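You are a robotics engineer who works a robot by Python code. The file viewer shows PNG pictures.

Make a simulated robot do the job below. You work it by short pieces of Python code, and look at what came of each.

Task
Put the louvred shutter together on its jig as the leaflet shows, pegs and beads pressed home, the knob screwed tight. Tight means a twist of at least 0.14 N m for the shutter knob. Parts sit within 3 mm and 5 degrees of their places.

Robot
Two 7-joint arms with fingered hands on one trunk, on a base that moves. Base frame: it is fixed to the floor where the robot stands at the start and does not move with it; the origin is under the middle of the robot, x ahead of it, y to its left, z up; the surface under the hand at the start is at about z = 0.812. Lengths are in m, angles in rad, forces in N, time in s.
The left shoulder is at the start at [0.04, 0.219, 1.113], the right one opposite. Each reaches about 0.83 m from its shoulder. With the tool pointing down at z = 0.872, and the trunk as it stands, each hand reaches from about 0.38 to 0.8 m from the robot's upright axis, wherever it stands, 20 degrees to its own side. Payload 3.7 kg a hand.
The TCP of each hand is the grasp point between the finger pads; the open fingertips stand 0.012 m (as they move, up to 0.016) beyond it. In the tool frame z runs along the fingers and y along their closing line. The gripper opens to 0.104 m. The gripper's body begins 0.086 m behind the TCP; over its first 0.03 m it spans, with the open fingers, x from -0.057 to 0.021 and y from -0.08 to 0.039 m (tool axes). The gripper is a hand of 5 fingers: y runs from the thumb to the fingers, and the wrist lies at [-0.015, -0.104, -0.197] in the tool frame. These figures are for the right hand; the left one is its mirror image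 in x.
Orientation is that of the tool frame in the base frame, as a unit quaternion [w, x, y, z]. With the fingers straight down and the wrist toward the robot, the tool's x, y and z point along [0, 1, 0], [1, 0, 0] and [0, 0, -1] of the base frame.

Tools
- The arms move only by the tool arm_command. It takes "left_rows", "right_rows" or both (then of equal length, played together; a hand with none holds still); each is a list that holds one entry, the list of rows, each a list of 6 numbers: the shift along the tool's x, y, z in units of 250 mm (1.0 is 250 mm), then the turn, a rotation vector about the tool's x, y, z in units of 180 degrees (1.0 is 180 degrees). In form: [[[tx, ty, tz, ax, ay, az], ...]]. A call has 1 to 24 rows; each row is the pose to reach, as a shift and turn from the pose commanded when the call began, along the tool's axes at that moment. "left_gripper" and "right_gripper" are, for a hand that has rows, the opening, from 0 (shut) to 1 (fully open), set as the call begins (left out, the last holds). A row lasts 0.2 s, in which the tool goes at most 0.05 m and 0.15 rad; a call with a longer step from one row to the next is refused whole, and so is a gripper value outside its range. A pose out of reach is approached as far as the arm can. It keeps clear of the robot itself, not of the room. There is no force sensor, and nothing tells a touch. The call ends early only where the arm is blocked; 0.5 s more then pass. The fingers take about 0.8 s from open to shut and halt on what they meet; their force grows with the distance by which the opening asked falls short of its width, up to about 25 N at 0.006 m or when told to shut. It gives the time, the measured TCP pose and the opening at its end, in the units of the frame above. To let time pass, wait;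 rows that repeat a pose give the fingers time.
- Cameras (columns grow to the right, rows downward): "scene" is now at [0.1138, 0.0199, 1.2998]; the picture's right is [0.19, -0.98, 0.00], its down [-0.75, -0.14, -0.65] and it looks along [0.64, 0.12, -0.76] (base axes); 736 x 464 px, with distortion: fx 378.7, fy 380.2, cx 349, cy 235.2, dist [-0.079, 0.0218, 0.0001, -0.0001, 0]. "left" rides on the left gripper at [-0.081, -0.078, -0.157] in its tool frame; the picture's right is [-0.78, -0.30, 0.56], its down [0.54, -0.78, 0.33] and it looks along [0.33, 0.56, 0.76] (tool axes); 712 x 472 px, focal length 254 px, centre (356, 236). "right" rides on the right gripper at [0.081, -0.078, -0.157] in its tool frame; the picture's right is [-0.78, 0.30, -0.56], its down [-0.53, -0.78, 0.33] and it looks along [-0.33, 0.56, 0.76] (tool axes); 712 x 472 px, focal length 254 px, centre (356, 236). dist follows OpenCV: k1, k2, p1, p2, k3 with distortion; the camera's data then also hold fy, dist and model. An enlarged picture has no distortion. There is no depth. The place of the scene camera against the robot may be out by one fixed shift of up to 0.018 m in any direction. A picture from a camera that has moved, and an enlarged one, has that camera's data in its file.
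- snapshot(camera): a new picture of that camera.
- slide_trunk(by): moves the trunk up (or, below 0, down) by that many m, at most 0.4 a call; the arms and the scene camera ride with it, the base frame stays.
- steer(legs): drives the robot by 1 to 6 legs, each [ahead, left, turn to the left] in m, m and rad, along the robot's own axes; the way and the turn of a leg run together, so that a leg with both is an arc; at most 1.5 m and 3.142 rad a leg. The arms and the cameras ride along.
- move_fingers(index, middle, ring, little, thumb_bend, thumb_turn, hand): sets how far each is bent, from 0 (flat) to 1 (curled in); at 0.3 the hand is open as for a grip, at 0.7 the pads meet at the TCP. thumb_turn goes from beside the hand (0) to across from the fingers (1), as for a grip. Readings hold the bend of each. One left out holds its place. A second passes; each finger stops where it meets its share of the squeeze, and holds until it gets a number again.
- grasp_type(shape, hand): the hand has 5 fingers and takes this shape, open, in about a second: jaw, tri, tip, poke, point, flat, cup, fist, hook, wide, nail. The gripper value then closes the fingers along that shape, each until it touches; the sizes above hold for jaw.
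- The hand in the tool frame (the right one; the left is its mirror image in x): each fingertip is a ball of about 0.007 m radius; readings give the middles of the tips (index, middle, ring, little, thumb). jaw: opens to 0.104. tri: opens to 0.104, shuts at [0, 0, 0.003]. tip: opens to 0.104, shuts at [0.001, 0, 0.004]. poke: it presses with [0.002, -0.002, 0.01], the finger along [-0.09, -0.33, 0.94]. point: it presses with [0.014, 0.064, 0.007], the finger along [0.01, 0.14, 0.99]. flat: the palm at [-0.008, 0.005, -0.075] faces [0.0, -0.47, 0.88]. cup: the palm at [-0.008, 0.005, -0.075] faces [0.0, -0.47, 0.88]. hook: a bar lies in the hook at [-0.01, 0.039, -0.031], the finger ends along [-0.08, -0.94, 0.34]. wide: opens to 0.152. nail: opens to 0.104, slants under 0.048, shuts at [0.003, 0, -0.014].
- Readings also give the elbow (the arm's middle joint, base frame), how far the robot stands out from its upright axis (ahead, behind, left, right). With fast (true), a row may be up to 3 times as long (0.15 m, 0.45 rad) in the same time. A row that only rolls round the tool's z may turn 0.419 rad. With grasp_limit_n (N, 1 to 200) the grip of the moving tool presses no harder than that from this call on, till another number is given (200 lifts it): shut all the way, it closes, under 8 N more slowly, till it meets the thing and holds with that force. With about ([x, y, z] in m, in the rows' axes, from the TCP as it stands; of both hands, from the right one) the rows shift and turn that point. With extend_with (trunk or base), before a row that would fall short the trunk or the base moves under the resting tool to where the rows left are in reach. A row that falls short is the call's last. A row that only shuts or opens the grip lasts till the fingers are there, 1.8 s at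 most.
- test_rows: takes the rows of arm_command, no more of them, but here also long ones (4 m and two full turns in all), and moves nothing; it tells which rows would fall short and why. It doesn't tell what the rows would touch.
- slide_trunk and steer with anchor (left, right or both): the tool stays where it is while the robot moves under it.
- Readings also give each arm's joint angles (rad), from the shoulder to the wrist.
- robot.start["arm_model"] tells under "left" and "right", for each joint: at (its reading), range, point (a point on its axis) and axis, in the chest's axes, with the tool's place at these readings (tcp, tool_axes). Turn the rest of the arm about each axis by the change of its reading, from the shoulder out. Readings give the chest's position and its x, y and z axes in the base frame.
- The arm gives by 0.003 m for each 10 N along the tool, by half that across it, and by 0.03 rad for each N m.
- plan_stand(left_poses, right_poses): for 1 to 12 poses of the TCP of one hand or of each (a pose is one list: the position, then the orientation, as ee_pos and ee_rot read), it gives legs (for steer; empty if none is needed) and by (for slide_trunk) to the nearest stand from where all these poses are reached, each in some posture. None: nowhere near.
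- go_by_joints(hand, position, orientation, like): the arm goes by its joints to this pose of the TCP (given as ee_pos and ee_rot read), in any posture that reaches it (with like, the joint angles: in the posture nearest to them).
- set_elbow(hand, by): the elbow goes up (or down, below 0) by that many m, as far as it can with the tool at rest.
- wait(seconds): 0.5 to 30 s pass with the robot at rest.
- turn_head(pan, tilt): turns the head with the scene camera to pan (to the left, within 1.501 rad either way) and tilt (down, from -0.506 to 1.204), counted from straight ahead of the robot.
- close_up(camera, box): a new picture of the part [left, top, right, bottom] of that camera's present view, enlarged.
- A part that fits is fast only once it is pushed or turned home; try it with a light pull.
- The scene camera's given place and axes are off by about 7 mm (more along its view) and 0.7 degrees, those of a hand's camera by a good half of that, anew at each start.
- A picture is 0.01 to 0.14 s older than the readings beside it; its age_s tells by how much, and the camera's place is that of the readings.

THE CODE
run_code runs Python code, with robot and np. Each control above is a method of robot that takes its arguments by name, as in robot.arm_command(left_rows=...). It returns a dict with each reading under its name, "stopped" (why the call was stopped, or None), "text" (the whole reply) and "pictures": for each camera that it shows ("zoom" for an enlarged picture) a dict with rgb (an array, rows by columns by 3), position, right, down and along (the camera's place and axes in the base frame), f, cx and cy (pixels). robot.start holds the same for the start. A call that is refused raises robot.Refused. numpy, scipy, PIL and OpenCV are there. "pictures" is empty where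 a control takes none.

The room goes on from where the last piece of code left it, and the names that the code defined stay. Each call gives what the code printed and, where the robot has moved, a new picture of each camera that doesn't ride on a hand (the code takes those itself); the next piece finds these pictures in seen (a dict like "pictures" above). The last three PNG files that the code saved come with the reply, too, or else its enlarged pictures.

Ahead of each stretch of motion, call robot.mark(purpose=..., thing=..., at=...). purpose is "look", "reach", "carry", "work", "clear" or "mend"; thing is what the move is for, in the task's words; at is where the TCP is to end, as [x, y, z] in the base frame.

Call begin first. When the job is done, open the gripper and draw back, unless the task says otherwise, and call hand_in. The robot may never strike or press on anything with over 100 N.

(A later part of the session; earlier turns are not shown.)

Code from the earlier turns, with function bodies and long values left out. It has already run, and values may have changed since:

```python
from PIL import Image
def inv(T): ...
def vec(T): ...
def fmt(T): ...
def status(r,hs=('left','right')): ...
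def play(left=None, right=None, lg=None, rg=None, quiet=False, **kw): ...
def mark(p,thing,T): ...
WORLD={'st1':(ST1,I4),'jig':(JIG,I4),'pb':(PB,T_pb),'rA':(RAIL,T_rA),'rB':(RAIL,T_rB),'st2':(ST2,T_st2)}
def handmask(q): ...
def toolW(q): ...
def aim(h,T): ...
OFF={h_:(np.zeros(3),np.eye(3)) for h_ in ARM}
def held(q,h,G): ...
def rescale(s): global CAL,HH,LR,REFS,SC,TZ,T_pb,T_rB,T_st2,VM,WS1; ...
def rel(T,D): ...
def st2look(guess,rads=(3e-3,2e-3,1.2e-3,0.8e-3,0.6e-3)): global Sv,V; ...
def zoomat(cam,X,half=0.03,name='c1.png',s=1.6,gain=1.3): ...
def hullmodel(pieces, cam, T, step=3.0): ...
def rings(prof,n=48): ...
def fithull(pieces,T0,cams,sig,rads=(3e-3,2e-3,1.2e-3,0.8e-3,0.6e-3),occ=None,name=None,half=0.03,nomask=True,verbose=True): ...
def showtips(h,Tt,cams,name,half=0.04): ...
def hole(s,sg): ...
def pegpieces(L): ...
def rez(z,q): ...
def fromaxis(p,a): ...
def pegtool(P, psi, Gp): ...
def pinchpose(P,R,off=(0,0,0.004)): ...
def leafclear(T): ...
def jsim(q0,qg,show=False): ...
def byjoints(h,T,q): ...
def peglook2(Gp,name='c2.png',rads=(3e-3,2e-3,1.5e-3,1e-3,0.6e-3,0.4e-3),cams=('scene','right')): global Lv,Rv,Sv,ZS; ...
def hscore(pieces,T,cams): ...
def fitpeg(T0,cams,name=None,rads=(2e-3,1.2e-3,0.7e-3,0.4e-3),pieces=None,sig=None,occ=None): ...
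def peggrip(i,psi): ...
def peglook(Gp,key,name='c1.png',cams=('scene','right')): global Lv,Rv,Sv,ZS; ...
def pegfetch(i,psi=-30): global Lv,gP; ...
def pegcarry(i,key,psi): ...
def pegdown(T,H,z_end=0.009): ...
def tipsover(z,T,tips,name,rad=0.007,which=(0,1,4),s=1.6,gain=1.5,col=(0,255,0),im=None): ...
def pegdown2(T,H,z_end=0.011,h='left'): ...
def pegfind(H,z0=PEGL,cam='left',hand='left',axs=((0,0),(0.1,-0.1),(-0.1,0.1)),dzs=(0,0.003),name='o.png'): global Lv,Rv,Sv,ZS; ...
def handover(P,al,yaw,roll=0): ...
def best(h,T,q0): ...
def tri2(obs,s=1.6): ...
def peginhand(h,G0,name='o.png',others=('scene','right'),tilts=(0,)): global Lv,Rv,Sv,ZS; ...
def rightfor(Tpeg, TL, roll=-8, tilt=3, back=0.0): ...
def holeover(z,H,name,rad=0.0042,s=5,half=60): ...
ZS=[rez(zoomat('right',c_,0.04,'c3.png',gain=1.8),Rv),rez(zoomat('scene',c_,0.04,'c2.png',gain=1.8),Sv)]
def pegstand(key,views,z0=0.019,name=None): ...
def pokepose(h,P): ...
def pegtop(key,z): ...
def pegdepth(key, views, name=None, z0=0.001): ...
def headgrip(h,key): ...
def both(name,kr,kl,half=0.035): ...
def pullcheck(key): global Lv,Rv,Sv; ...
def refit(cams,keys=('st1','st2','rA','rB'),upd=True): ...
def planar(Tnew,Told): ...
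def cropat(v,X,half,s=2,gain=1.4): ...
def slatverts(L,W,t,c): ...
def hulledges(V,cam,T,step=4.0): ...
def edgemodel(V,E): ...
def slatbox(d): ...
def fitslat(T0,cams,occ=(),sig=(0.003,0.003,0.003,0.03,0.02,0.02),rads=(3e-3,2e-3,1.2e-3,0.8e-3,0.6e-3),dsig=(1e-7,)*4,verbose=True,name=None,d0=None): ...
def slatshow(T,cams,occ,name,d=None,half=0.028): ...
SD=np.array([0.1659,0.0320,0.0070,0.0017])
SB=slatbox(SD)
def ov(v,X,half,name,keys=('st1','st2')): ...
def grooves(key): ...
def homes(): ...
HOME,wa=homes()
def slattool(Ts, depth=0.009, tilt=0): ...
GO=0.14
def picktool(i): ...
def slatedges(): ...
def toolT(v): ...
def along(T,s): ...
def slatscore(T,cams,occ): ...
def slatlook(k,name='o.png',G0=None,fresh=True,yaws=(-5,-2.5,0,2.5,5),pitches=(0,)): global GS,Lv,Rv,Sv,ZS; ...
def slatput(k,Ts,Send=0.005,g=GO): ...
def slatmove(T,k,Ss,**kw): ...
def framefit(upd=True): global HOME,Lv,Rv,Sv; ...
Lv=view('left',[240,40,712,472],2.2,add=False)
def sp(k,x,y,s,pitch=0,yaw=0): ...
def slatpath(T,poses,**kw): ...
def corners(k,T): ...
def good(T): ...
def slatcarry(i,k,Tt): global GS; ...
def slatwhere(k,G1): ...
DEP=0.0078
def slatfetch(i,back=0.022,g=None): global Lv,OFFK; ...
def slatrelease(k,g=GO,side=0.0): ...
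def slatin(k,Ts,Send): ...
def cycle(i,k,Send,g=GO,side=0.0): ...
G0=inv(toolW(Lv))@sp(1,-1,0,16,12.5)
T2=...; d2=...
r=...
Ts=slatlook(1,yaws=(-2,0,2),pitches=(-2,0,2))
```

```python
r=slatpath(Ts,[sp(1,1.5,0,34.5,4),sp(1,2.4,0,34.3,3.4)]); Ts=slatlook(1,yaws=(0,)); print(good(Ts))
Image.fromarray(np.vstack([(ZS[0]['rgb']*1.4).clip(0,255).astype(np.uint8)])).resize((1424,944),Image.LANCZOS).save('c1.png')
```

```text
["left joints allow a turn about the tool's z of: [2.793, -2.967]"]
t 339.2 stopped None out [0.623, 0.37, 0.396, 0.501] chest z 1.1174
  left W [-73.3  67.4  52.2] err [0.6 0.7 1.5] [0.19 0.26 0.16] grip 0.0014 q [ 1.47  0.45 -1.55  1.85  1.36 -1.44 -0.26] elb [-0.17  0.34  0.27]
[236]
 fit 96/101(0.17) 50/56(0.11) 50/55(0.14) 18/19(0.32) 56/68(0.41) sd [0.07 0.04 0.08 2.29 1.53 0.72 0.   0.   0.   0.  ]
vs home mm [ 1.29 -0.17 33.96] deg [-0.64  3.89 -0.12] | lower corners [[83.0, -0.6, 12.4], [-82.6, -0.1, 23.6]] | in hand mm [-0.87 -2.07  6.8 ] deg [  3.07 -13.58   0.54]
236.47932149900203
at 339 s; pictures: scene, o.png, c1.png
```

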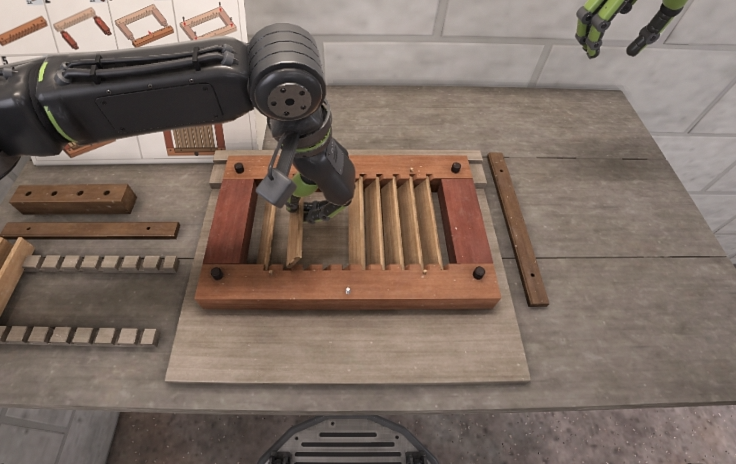

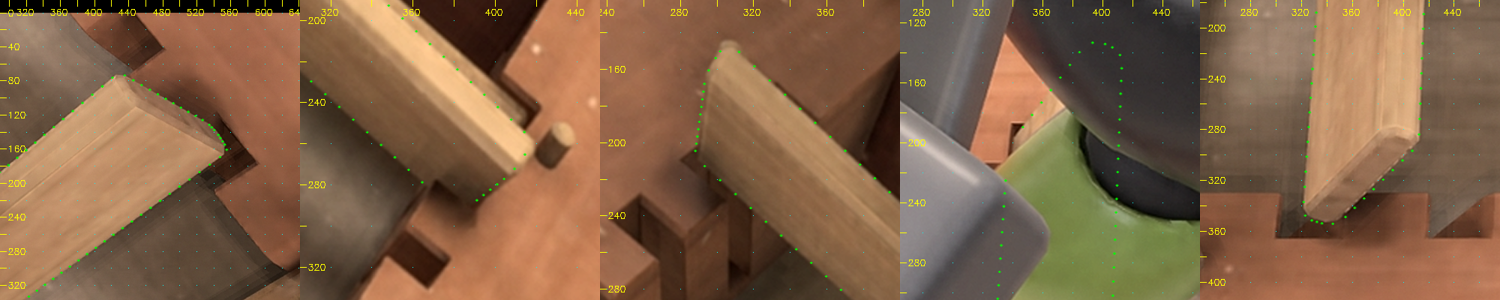

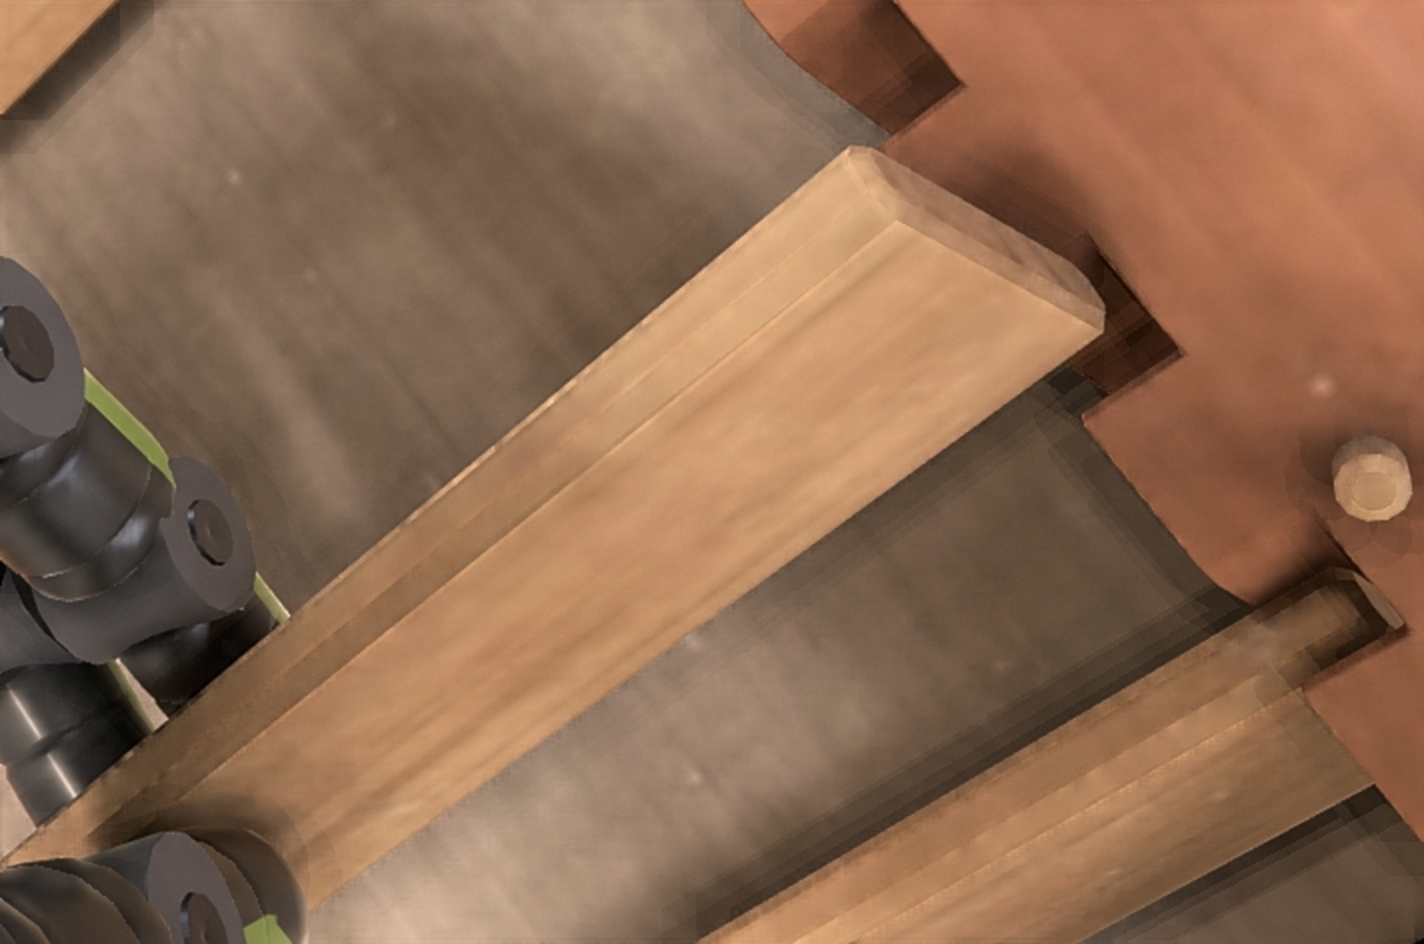

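```python
mark('work','slat',sp(1,0,0,12)@inv(GS))
r=slatpath(Ts,[sp(1,1.3,0,32,2.6),sp(1,1.2,0,29,1.5),sp(1,0.3,0,25,0.6),sp(1,-0.5,0,19,0.2),sp(1,-0.7,0,12.5,0)]); Ts=slatlook(1,yaws=(0,),pitches=(-3,0,3),name='c2.png'); c=corners(1,Ts)
assert good(Ts)>130 and c[:,2].max()<5
Ts,ok=slatrelease(1); print(ok)
```

```text
["left joints allow a turn about the tool's z of: [2.967, -2.793]"]
t 340.7 stopped None out [0.623, 0.37, 0.411, 0.501] chest z 1.1174
  left W [-76.3  78.6  32.4] err [ 0.2 -0.4 -0.8] [-0.1   0.16  0.36] grip 0.0014 q [ 1.44  0.5  -1.59  1.92  1.26 -1.4  -0.25] elb [-0.17  0.35  0.26]
[203, 202, 202]
 fit 77/80(0.12) 46/50(0.09) 44/48(0.11) 15/17(0.33) 52/53(0.10) sd [0.19 0.04 0.09 2.39 1.7  0.84 0.   0.   0.   0.  ]
vs home mm [-0.39 -0.27 11.68] deg [-0.17 -0.69 -0.04] | lower corners [[82.8, -0.4, -3.3], [-83.2, -0.3, -5.3]] | in hand mm [-0.76 -1.8   6.76] deg [  3.06 -12.83   0.67]
[[-0.0093, 0.0147, 0.0041], [0.0073, 0.0149, 0.0033], [0.0248, -0.0061, -0.0577], [0.0368, -0.0067, -0.0655], [0.0008, -0.0146, 0.0029]]
[188]
 fit 76/78(0.13) 39/44(0.12) 37/43(0.14) 18/22(0.32) 45/45(0.21) sd [2.   0.04 0.1  2.38 2.1  0.98 0.   0.   0.   0.  ]
vs home mm [-1.11 -0.6   0.07] deg [ 0.54 -0.17 -0.06] | lower corners [[81.9, -0.5, -15.7], [-84.1, -0.4, -16.2]] | in hand mm [-4.18 -1.68 18.14] deg [  3.74 -13.32   0.81]
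True
at 342 s; pictures: scene, c2.png, o.png
```

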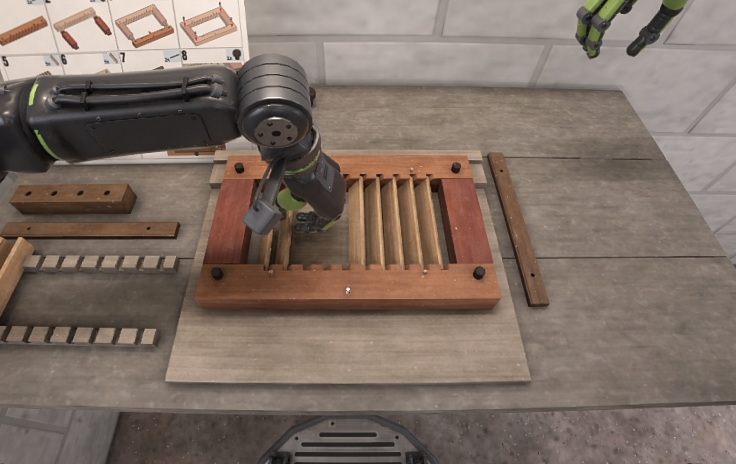

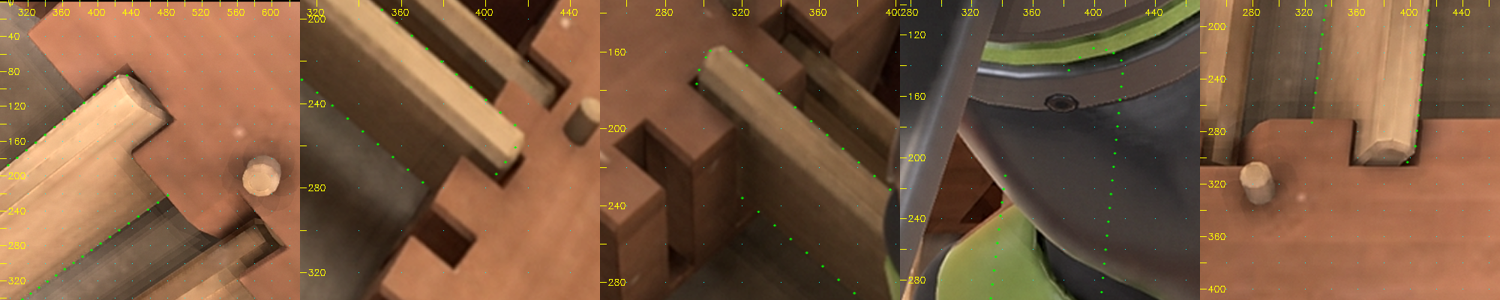

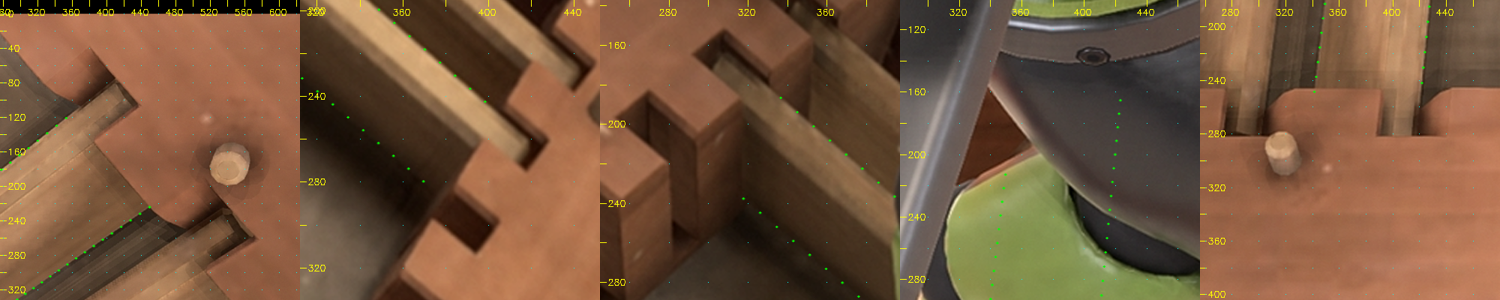

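```python
def slatin(k,Ts,Send):
    mark('work','slat',along(HOME[k],Send*1e-3)@inv(GS))
    r=slatpath(Ts,[sp(k,-1.3,0,45,3.2),sp(k,-1.3,0,42,3.4),sp(k,-1.3,0,38.5,3.4),sp(k,-0.3,0,35.5,3.4),sp(k,2.2,0,34.6,3.4)],quiet=True); G1=GS
    for it in range(3):
        Ts=slatlook(k,yaws=(0,),name='c1.png')
        if good(Ts)<150: Ts=slatlook(k,G0=G1,yaws=(-2,0,2),pitches=(-4,-2,2),name='c1.png',fresh=False)
        assert good(Ts)>150,'poor fit'; c=corners(k,Ts); assert c[0,2]<17.5 and abs(c[0,1])<1.8,'far end not in'
        if c[1,0]>-83.3 and abs(c[1,1])<2.4: break
        assert c[1,2]>20.5,'near corner low'; r=slatpath(Ts,[sp(k,2.2,0,34.6,3.4)],quiet=True)
    else: raise RuntimeError('not aligned')
    D=inv(HOME[k])@Ts; x0=D[0,3]*1000; s0=D[2,3]*1000; p0=np.degrees(vec(D)[4])
    ps=[sp(k,x0,0,min(s0-2,32),(p0+1.5)/2),sp(k,x0,0,29,1.5)]
    ps+=[sp(k,x0+x,0,s,p) for x,s,p in ((-0.9,25,0.6),(-1.6,19,0.2),(-1.8,12,0)) if s>Send+2.5]+[sp(k,x0+(-0.9 if Send>22 else -1.8),0,Send,0.4 if Send>22 else 0)]
    r=slatpath(Ts,ps); G1=GS; Ts=slatlook(k,yaws=(0,),name='c2.png')
    if good(Ts)<130: Ts=slatlook(k,G0=G1,yaws=(-2,0,2),pitches=(-12,-9,-6,-3,3,6,9,12),name='c2.png',fresh=False)
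    c=corners(k,Ts); assert good(Ts)>130 and abs(c[0,2]-c[1,2])<13 and c[:,2].max()<13.5 and np.abs(c[:,1]).max()<2,'not in'
    return Ts
Ts=cycle(7,2,8)
```

```text
frame moved [-0.    0.01] -0.009
mm [-0.84  0.7   0.74] deg [ 0.   -0.2   0.09]
["left joints allow a turn about the tool's z of: [1.745, -1.396]"]
t 346.0 stopped None out [0.622, 0.37, 0.648, 0.499] chest z 1.1191
  left W [-184.7  486.    44.6] err [ 0.1 -0.3  0.1] [0.02 0.21 0.19] grip 0.014 q [ 1.18  1.62 -1.4   1.5   2.25 -1.46 -1.8 ] elb [-0.45  0.54  0.31]
  left patches 106 (0.44) edges 1015/1110 (0.37 px) shiftW [-1.96  0.62  0.04] [ 0.07 -0.01 -0.04] vs patch only [-0.   0.3 -0.9 -0.5  0.1  0.2] sd [0.14 0.09 0.08 0.22 0.46 0.26]
off mm [ 0.48  0.59 23.65] deg [-0.04  0.09  0.05] | reading off mm [ 0.13 -2.01 23.71] deg [0.02 0.21 0.19]
  offset [-0.5 -2.3 -0. ] [ 0.04 -0.09 -0.05]
["left joints allow a turn about the tool's z of: [1.745, -1.222]"]
t 348.1 stopped None out [0.622, 0.37, 0.648, 0.499] chest z 1.1191
  left W [-185.7  485.9   20.1] err [-0.5  0.3 -0.8] [-0.14  0.31  0.24] grip 0.0015 q [ 1.13  1.6  -1.44  1.48  2.26 -1.4  -1.84] elb [-0.45  0.54  0.3 ]
[[-0.0093, 0.008, 0.0042], [0.0091, 0.008, 0.0033], [0.0249, -0.0072, -0.0579], [0.0356, -0.0075, -0.0642], [-0.0003, -0.0093, 0.0028]]
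off mm [-0.84  0.18 -0.53] deg [-0.05  0.1   0.08]
rows 16 lowest over frame 0.06111565558222588
["left joints allow a turn about the tool's z of: [1.571, -2.618]"]
t 352.6 stopped None out [0.623, 0.37, 0.354, 0.501] chest z 1.1186
  left W [-78.5  32.3  66.4] err [-0.5  0.3  0.5] [-0.15 -0.08  0.06] grip 0.0005 q [ 1.47  0.3  -1.49  1.64  1.52 -1.55 -0.22] elb [-0.15  0.29  0.28]
[[-0.0089, 0.0075, 0.0043], [0.0077, 0.0069, 0.0045], [0.0252, -0.0046, -0.0664], [0.0369, -0.0062, -0.07], [-0.0002, -0.0099, 0.003]]
[65, 56, 203, 213, 266, 266]
 fit 101/103(0.19) 52/57(0.10) 46/57(0.23) 30/38(0.35) 65/67(0.19) sd [0.07 0.04 0.07 2.17 1.24 0.62 0.   0.   0.   0.  ]
vs home mm [-2.19  2.46 49.01] deg [-0.51  3.    2.94] | lower corners [[79.8, 6.5, 28.7], [-85.8, -1.9, 37.4]] | in hand mm [ 2.17 -2.56 10.34] deg [ 2.02 -1.31 -2.84]
[246]
 fit 106/107(0.14) 42/44(0.08) 44/54(0.19) 15/24(0.82) 61/65(0.17) sd [0.06 0.04 0.09 2.15 1.64 0.75 0.   0.   0.   0.  ]
vs home mm [ 2.42 -0.6  33.31] deg [-2.28  2.54  0.28] | lower corners [[84.6, -0.9, 13.6], [-81.2, -1.6, 21.0]] | in hand mm [ 1.9  -2.73  9.79] deg [-0.05  0.05 -3.14]
["left joints allow a turn about the tool's z of: [1.745, -2.793]"]
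t 355.3 stopped None out [0.623, 0.37, 0.359, 0.501] chest z 1.1186
  left W [-76.2  53.2  31.7] err [-0.1  0.3 -0.1] [ 0.09  0.17 -0.24] grip 0.0021 q [ 1.42  0.32 -1.54  1.63  1.46 -1.54 -0.32] elb [-0.15  0.3   0.26]
[187]
 fit 93/95(0.15) 33/39(0.12) 35/38(0.21) 13/17(0.46) 44/46(0.62) sd [0.09 0.05 0.11 2.43 2.14 0.89 0.   0.   0.   0.  ]
vs home mm [ 1.19 -0.27  8.39] deg [-1.21 -1.13 -0.01] | lower corners [[84.5, -0.6, -6.0], [-81.5, -0.6, -9.2]] | in hand mm [ 2.1  -2.67  9.3 ] deg [-1.54  0.95 -3.46]
[[-0.0082, 0.0144, 0.0041], [0.0095, 0.0132, 0.0048], [0.0247, -0.0075, -0.0587], [0.0371, -0.0069, -0.0634], [0.0001, -0.0145, 0.0025]]
[185]
 fit 85/85(0.11) 25/26(0.15) 26/28(0.24) 27/29(0.19) 45/45(0.15) sd [2.   0.05 0.11 2.25 2.22 1.   0.   0.   0.   0.  ]
vs home mm [-1.6  -0.42 -0.21] deg [ 1.04 -0.12 -0.03] | lower corners [[81.4, -0.2, -16.0], [-84.6, -0.1, -16.4]] | in hand mm [-0.92 -1.98 17.58] deg [ 0.6 -0.1 -3.4]
HOME
at 357 s; pictures: scene, c1.png, c2.png, o.png
```

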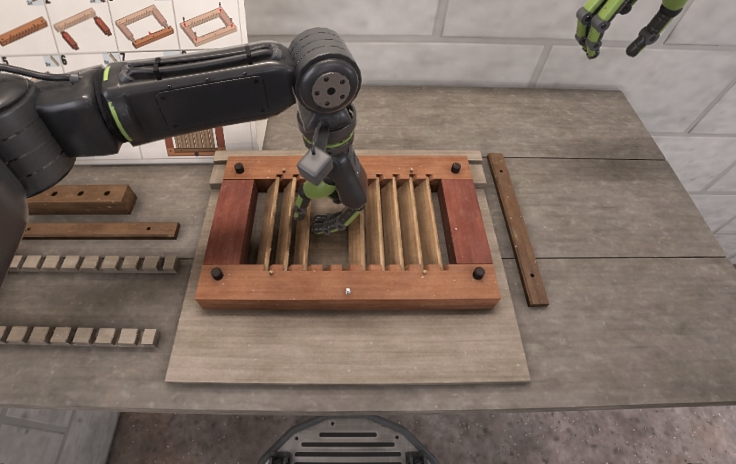

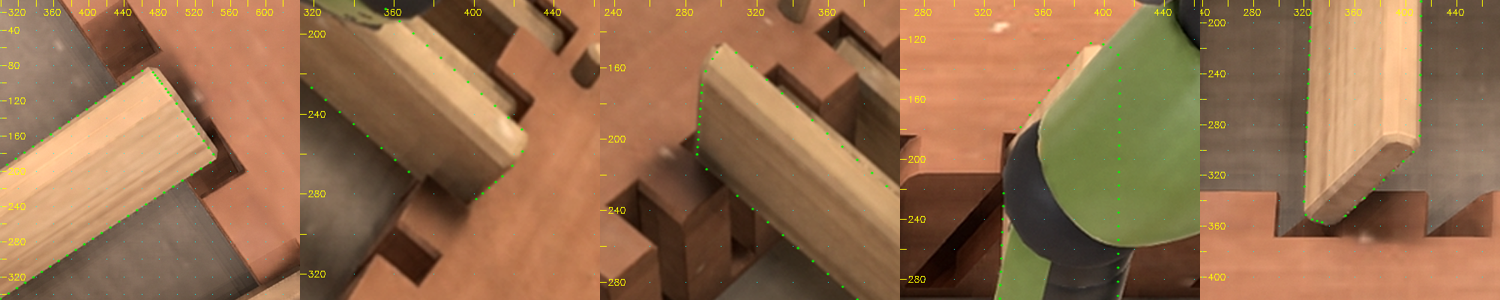

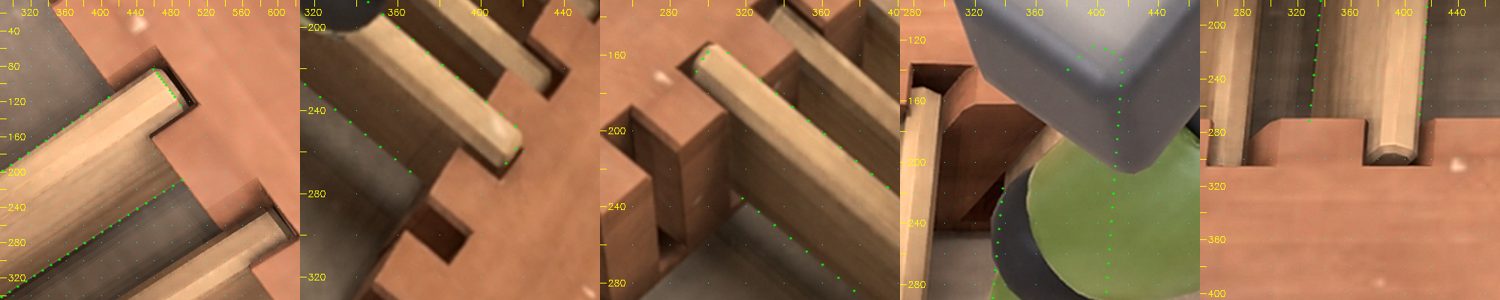

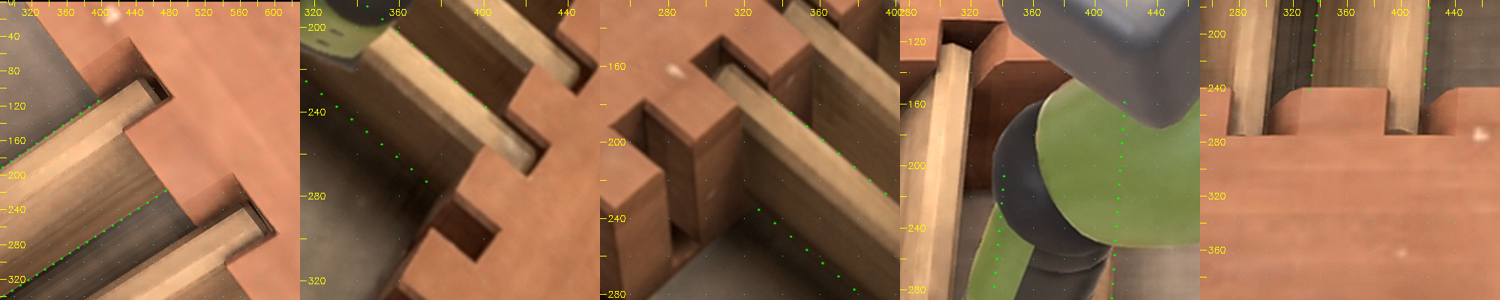

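```python
Ts=cycle(8,3,22,g=0.10,side=0.001)
```

```text
frame moved [ 0.01 -0.05] -0.013
mm [-0.83  0.64  0.74] deg [ 0.   -0.2   0.08]
["left joints allow a turn about the tool's z of: [1.571, -1.396]"]
t 360.8 stopped None out [0.622, 0.37, 0.679, 0.499] chest z 1.1202
  left W [-185.   517.4   43. ] err [ 0.1  0.4 -1.2] [-0.02 -0.13 -0.03] grip 0.0163 q [ 1.11  1.59 -1.34  1.37  2.26 -1.52 -1.89] elb [-0.44  0.54  0.31]
  left patches 101 (0.41) edges 895/1001 (0.37 px) shiftW [-2.22  0.32 -0.67] [-0.02  0.08 -0.08] vs patch only [-0.   0.3 -1.  -0.6  0.1  0.3] sd [0.15 0.11 0.12 0.25 0.49 0.3 ]
off mm [ 0.22 -0.23 22.14] deg [ 0.02 -0.15 -0.14] | reading off mm [-0.07 -1.63 22.15] deg [-0.02 -0.13 -0.03]
  offset [-0.4 -1.8  1.2] [-0.02  0.15  0.14]
["left joints allow a turn about the tool's z of: [1.571, -1.396]"]
t 363.0 stopped None out [0.622, 0.37, 0.68, 0.499] chest z 1.1201
  left W [-184.7  517.7   21.9] err [ 0.6  0.4 -0.1] [-0.   -0.28 -0.18] grip 0.0042 q [ 1.07  1.57 -1.37  1.35  2.27 -1.48 -1.93] elb [-0.44  0.54  0.3 ]
[[-0.008, 0.0072, 0.0046], [0.0092, 0.0062, 0.0042], [0.0248, -0.0072, -0.0568], [0.0367, -0.0085, -0.0628], [-0.0003, -0.0115, 0.0034]]
off mm [ 0.75 -1.09  0.05] deg [-0.02 -0.23 -0.13]
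rows 17 lowest over frame 0.06109771668295787
["left joints allow a turn about the tool's z of: [1.396, -2.443]"]
t 367.5 stopped None out [0.623, 0.369, 0.328, 0.501] chest z 1.1196
  left W [-77.5   7.   65.9] err [-1.2  1.4 -0.5] [ 0.12  0.07 -0.1 ] grip 0.0043 q [ 1.48  0.22 -1.52  1.56  1.53 -1.53 -0.21] elb [-0.15  0.27  0.28]
[[-0.008, 0.0072, 0.0046], [0.0091, 0.0056, 0.0032], [0.0266, -0.005, -0.065], [0.0368, -0.0051, -0.0698], [0.0005, -0.0095, 0.0017]]
[58, 61, 212, 212, 272, 272]
 fit 104/104(0.15) 48/52(0.26) 50/54(0.18) 40/47(0.38) 66/67(0.36) sd [0.06 0.04 0.07 2.18 1.26 0.65 0.   0.   0.   0.  ]
vs home mm [-1.26  2.72 47.09] deg [-0.91  2.34  3.38] | lower corners [[80.9, 7.3, 27.7], [-84.7, -2.4, 34.5]] | in hand mm [ 1.41 -3.08 11.  ] deg [ 1.47 -0.63 -3.45]
[252]
 fit 104/104(0.19) 40/40(0.16) 50/50(0.36) 28/34(0.55) 64/67(0.28) sd [0.06 0.04 0.08 2.29 1.51 0.71 0.   0.   0.   0.  ]
vs home mm [ 2.37  0.2  34.62] deg [-0.18  3.05 -0.35] | lower corners [[84.4, -0.4, 14.2], [-81.4, 0.7, 23.1]] | in hand mm [ 1.39 -3.03 11.02] deg [ 1.47 -0.25 -3.14]
["left joints allow a turn about the tool's z of: [1.396, -2.618]"]
t 369.9 stopped None out [0.623, 0.369, 0.332, 0.501] chest z 1.1196
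  left W [-75.1  19.2  43.3] err [ 0.2  1.9 -0.6] [ 0.08 -0.    0.06] grip 0.0027 q [ 1.45  0.24 -1.54  1.57  1.5  -1.52 -0.28] elb [-0.15  0.28  0.27]
[225]
 fit 91/91(0.10) 40/43(0.25) 42/46(0.16) 25/33(0.46) 55/55(0.11) sd [0.09 0.04 0.09 2.22 1.66 0.76 0.   0.   0.   0.  ]
vs home mm [ 0.47  0.04 22.01] deg [-2.26  0.83 -0.05] | lower corners [[83.2, -0.7, 4.8], [-82.8, -0.5, 7.2]] | in hand mm [ 1.13 -3.27 11.15] deg [-1.03 -0.88 -2.9 ]
[[-0.0087, 0.01, 0.0034], [0.007, 0.0099, 0.0028], [0.0253, -0.005, -0.0646], [0.0371, -0.0058, -0.0702], [0.0012, -0.0126, 0.0032]]
[183]
 fit 85/85(0.41) 31/37(0.36) 35/38(0.34) 39/39(0.32) 46/46(0.62) sd [2.   0.06 0.11 2.75 2.31 1.07 0.   0.   0.   0.  ]
vs home mm [-1.63  0.34  1.18] deg [ 0.78 -0.03  0.08] | lower corners [[81.4, 0.7, -14.8], [-84.6, 0.4, -14.9]] | in hand mm [-1.06 -2.85 31.17] deg [ 2.   -0.06 -3.  ]
NOT HOME
at 371 s; pictures: scene, c1.png, c2.png, o.png
```

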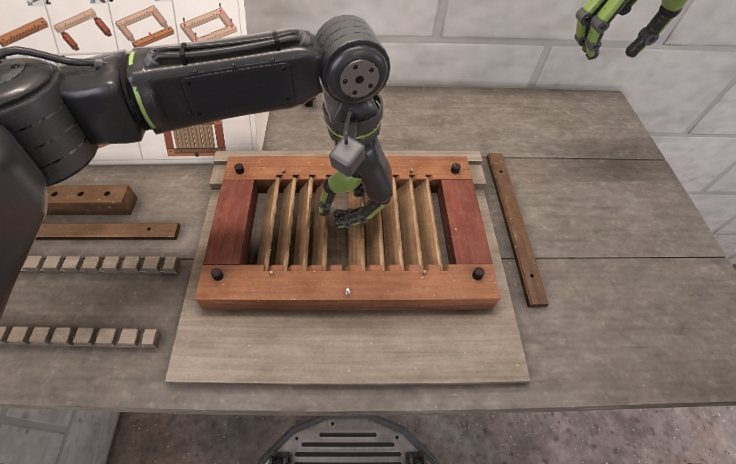

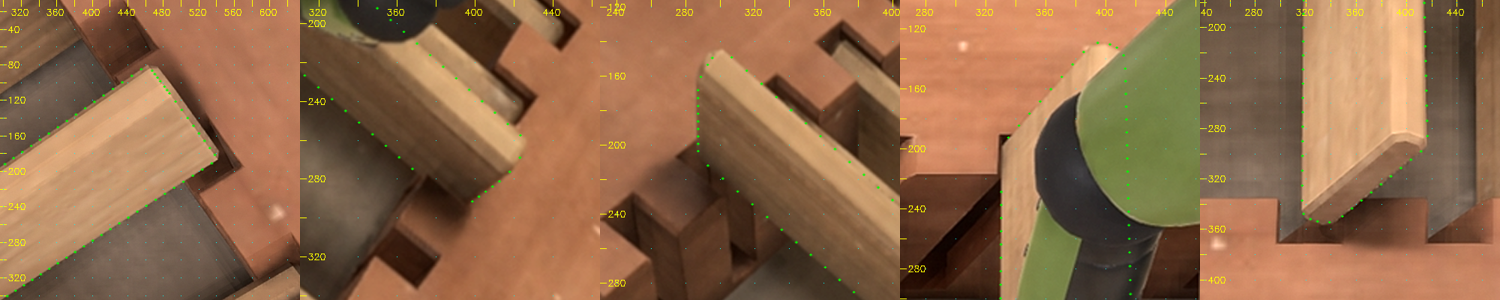

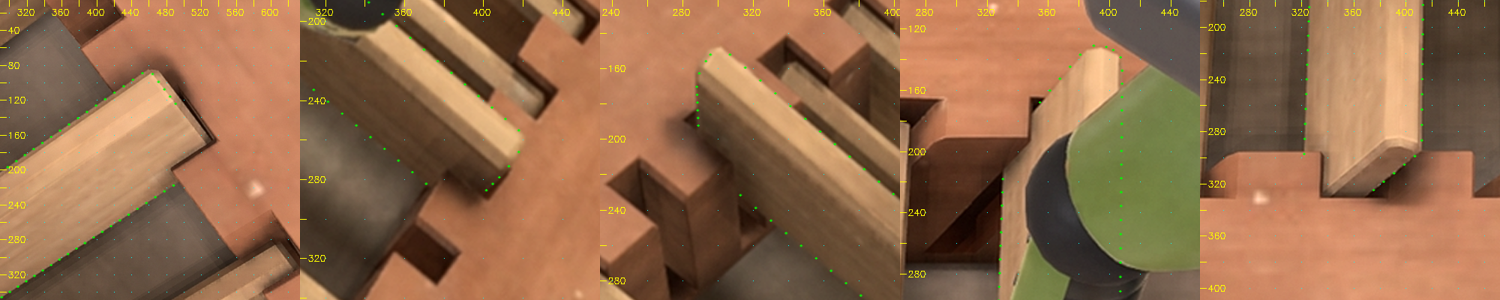

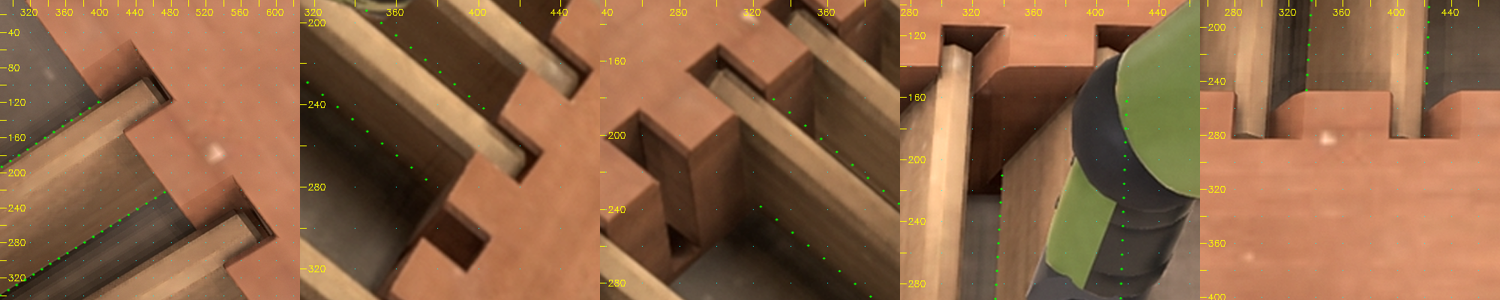

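```python
import inspect
framefit()
print(slatwhere(3,GS))
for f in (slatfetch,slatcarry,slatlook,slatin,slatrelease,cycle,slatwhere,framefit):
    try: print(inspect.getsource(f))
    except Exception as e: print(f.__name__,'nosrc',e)
status()
```

```text
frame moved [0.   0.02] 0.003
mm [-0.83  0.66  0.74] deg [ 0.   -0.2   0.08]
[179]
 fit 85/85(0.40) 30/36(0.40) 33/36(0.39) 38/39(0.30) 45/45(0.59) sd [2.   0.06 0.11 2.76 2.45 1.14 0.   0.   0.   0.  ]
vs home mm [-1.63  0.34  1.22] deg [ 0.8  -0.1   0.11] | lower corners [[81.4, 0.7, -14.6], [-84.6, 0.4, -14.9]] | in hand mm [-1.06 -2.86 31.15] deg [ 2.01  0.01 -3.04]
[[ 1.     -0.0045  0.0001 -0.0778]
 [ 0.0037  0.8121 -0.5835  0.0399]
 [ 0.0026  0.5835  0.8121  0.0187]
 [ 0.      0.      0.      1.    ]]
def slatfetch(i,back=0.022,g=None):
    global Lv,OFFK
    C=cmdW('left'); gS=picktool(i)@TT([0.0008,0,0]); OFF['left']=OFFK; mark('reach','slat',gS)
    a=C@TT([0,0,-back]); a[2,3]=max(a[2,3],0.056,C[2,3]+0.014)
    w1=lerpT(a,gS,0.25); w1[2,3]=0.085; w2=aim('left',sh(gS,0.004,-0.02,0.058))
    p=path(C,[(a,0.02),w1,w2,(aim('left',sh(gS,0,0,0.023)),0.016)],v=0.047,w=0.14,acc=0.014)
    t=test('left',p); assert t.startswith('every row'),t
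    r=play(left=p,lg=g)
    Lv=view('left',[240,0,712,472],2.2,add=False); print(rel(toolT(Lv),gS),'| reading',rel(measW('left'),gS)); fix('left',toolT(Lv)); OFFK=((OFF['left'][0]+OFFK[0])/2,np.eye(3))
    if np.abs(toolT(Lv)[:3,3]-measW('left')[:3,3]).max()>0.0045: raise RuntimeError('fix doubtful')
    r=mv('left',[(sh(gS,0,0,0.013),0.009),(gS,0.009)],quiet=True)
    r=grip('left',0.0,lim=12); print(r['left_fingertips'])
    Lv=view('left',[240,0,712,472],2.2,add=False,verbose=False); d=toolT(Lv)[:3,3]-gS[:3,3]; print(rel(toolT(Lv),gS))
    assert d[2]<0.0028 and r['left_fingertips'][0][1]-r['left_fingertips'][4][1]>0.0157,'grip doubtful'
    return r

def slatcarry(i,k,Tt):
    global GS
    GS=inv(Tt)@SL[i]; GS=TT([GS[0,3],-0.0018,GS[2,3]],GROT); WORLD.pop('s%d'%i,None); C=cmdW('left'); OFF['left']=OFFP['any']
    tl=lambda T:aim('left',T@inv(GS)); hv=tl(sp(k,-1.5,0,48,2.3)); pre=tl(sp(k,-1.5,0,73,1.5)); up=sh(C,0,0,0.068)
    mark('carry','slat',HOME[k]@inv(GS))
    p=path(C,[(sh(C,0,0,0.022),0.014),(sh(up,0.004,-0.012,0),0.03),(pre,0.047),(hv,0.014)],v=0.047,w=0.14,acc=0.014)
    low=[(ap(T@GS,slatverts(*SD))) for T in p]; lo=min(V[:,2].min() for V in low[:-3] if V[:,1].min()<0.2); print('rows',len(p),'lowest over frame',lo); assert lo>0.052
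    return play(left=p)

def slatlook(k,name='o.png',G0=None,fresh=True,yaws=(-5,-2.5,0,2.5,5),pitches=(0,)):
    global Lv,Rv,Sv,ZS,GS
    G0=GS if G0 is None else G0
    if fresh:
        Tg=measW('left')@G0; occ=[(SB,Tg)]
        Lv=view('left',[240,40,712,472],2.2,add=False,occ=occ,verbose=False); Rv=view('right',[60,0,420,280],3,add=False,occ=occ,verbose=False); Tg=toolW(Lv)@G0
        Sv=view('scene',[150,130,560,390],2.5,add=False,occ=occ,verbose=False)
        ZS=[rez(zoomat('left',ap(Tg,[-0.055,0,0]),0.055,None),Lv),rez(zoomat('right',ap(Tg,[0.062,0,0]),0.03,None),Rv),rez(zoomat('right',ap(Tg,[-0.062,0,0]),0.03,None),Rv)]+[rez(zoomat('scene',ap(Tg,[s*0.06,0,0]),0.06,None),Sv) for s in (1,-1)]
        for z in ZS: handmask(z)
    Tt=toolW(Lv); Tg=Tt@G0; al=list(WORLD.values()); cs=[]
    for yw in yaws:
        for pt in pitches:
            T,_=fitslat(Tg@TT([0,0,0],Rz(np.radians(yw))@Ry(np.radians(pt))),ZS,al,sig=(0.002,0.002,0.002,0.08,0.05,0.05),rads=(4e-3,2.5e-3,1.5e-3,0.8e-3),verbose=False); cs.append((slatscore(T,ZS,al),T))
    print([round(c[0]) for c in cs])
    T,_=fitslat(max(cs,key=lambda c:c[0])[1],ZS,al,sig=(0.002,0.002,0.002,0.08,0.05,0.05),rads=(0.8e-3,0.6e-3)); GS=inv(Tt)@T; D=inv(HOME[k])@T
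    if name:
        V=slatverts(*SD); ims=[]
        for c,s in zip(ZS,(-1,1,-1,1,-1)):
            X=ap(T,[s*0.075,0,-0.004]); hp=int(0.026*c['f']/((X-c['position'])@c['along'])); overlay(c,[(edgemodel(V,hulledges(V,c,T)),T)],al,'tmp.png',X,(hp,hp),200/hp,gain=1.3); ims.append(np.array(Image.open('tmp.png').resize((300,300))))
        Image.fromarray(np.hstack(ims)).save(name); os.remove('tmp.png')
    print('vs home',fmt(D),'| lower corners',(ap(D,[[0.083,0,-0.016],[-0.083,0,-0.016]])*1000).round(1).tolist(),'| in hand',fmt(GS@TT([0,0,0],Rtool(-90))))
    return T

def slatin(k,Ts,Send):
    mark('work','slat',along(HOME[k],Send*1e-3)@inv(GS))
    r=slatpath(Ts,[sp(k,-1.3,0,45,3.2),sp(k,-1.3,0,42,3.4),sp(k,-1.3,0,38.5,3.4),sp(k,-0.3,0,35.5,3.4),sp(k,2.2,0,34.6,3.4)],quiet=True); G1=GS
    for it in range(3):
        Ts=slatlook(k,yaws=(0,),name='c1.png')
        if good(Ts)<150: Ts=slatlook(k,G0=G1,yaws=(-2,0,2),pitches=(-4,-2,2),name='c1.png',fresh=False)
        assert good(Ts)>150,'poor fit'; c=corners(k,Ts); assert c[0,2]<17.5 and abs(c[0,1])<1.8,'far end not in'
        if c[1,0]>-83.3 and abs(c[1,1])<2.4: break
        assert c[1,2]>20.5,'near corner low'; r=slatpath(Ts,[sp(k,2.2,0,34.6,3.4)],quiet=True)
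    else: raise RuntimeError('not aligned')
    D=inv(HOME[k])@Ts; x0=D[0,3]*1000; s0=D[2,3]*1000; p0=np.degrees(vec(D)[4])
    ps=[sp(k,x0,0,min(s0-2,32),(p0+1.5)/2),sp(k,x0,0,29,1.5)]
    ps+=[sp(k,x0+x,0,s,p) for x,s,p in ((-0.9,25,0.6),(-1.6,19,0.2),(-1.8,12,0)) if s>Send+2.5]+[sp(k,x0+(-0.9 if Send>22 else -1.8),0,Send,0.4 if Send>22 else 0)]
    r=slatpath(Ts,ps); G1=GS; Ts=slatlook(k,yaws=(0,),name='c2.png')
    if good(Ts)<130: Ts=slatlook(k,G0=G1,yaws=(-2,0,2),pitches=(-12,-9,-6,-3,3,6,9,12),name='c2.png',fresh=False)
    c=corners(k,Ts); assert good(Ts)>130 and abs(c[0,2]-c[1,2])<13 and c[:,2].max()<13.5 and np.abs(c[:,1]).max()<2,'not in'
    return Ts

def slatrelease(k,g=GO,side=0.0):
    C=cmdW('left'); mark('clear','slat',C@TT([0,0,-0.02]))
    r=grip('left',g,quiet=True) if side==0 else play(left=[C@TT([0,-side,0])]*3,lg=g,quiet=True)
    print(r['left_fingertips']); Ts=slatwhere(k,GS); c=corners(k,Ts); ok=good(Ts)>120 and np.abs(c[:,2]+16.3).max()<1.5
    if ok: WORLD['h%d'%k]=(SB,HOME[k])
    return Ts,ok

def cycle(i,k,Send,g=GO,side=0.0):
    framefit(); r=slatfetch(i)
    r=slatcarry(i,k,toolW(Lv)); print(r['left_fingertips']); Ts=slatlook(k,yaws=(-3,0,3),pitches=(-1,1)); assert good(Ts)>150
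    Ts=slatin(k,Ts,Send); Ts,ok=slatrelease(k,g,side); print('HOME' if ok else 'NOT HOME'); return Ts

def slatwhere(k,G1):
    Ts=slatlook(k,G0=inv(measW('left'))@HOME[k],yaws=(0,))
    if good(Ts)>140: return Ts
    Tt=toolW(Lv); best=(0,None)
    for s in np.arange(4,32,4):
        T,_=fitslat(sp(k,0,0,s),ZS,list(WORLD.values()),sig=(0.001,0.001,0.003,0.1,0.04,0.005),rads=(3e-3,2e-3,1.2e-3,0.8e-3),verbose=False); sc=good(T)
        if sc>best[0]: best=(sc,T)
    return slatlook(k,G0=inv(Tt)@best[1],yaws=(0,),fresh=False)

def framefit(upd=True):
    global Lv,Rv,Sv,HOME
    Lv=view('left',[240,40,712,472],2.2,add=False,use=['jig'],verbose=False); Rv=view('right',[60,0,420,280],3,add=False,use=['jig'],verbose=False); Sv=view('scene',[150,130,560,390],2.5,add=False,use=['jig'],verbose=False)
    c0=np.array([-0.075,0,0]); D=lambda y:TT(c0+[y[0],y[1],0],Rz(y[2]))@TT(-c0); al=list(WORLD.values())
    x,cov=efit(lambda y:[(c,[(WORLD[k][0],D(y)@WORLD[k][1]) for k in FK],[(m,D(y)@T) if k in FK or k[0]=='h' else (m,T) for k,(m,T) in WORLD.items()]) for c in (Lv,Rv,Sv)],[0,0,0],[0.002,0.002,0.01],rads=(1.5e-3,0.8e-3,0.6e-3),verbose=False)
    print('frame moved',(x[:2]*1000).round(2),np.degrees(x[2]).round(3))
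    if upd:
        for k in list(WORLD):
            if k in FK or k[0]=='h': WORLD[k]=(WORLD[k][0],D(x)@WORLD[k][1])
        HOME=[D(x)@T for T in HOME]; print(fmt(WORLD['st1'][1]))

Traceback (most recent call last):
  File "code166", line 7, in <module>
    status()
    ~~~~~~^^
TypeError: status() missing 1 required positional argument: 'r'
at 371 s; pictures: o.png
```

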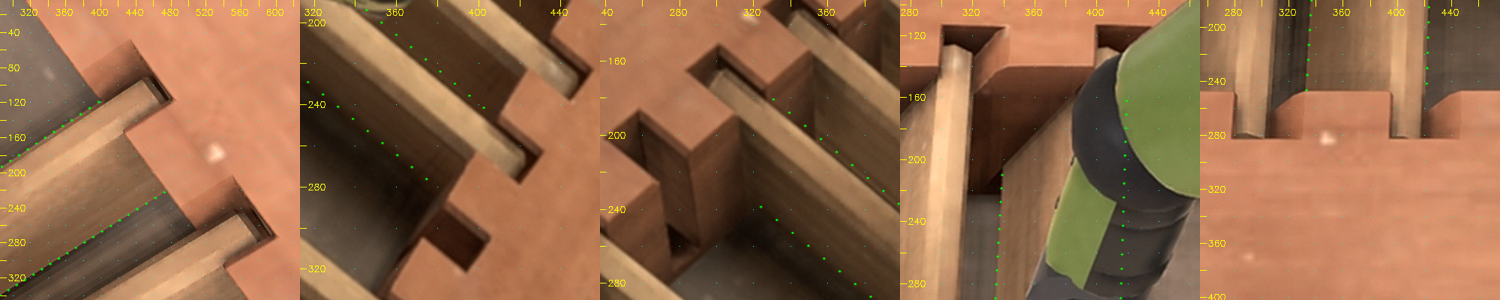

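```python
WORLD['h3']=(SB,HOME[3]); print(DEP,GO,[k for k in WORLD])
r=slatfetch(9,back=0.012,g=GO)
```

```text
0.0078 0.14 ['jig', 'pb', 'rack', 'b1', 'b2', 'leaf', 'knob', 'st1', 'st2', 'rA', 'rB', 's9', 'h5', 'h6', 'h7', 'h8', 'h9', 'h0', 'h1', 'h2', 'h3']
["left joints allow a turn about the tool's z of: [1.396, -1.571]"]
t 375.4 stopped None out [0.622, 0.369, 0.712, 0.499] chest z 1.1209
  left W [-185.   548.1   44.2] err [ 0.3  0.1 -0.5] [ 0.09 -0.14 -0.03] grip 0.0154 q [ 1.09  1.56 -1.31  1.23  2.24 -1.6  -1.97] elb [-0.43  0.54  0.31]
  left patches 92 (0.41) edges 817/894 (0.36 px) shiftW [-1.46  1.28  0.06] [0.09 0.07 0.05] vs patch only [-0.1  0.3 -1.  -0.7 -0.1  0.6] sd [0.17 0.13 0.18 0.28 0.53 0.34]
off mm [-0.77  0.28 23.96] deg [ 0.1  -0.11  0.01] | reading off mm [-0.01 -1.86 23.2 ] deg [ 0.09 -0.14 -0.03]
  offset [ 0.4 -2.2 -0.2] [-0.1   0.11 -0.01]
["left joints allow a turn about the tool's z of: [1.396, -1.571]"]
t 377.4 stopped None out [0.622, 0.369, 0.713, 0.499] chest z 1.1209
  left W [-184.4  547.4   20.5] err [ 0.1 -0.3 -0.3] [ 0.19 -0.25 -0.02] grip 0.0035 q [ 1.04  1.54 -1.33  1.2   2.26 -1.55 -2.01] elb [-0.43  0.54  0.3 ]
[[-0.0096, 0.0074, 0.004], [0.0079, 0.0077, 0.0036], [0.0251, -0.0071, -0.0555], [0.0357, -0.0078, -0.0628], [0.001, -0.0101, 0.0025]]
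off mm [ 0.63 -0.34 -0.61] deg [ 0.07 -0.15  0.02]
at 377 s; pictures: scene, 3740_zoom.png, 3741_zoom.png, 3742_zoom.png
```

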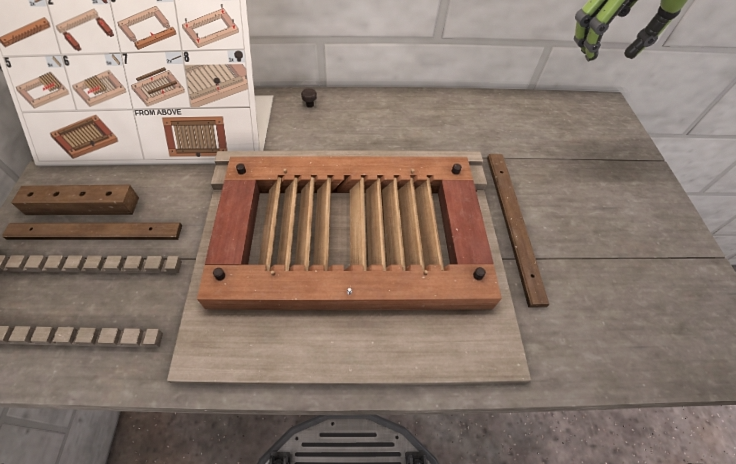

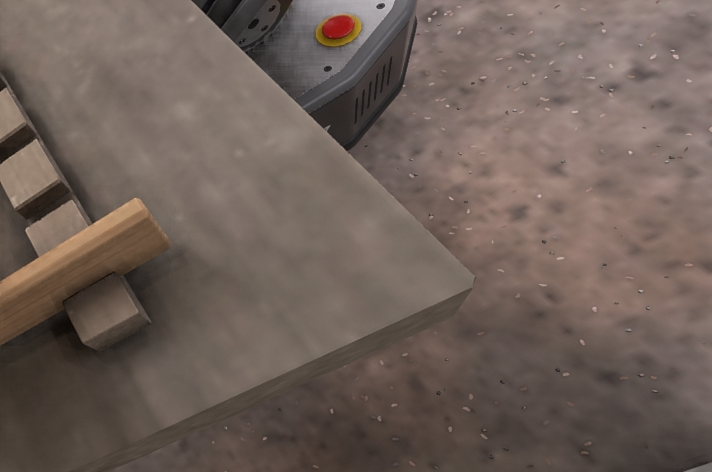

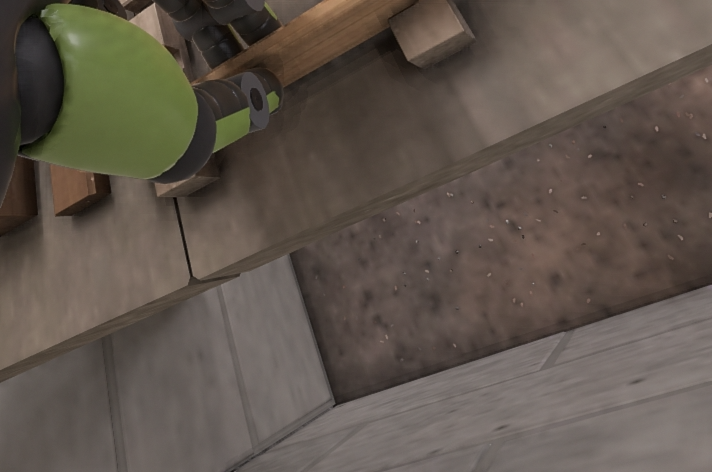

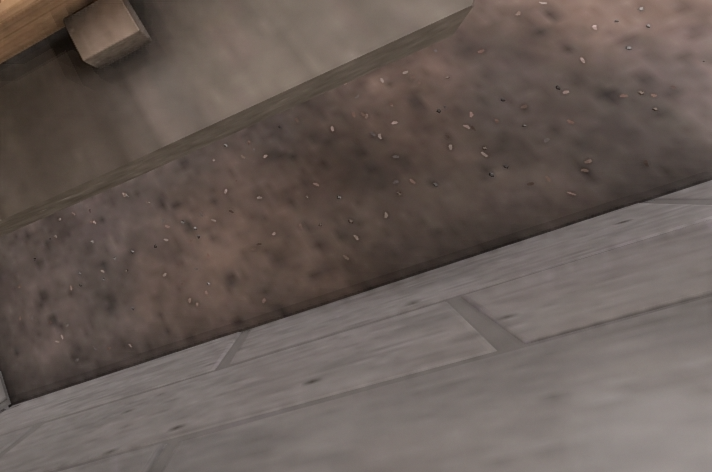

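```python
r=slatcarry(9,4,toolW(Lv)); print(r['left_fingertips']); Ts=slatlook(4,yaws=(-3,0,3),pitches=(-1,1)); print(good(Ts))
for k in (3,4,5): print(k,fmt(HOME[k]), fmt(inv(HOME[4])@HOME[k]))
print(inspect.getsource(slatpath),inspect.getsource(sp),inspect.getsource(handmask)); print(SD)
```

```text
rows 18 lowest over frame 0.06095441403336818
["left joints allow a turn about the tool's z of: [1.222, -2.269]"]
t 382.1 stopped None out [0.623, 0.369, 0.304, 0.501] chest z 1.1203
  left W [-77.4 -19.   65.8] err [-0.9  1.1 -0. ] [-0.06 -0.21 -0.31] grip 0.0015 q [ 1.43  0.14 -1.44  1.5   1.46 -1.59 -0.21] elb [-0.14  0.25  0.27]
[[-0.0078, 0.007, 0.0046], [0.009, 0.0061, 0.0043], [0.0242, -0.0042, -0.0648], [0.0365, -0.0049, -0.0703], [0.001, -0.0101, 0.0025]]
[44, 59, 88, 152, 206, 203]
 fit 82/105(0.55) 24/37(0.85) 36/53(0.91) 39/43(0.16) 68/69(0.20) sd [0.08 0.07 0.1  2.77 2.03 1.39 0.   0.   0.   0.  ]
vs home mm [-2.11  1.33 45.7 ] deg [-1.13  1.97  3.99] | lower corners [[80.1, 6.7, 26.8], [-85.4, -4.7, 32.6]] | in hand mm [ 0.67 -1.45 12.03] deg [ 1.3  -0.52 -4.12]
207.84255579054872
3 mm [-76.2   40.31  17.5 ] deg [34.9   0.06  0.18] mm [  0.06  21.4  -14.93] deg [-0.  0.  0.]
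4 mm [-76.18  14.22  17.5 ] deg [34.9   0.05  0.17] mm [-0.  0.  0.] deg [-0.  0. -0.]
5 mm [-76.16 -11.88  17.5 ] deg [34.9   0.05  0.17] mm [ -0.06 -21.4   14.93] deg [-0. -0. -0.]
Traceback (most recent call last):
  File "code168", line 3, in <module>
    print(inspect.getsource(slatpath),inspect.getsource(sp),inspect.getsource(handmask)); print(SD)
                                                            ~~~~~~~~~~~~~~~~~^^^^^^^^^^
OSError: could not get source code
at 382 s; pictures: scene, o.png
```

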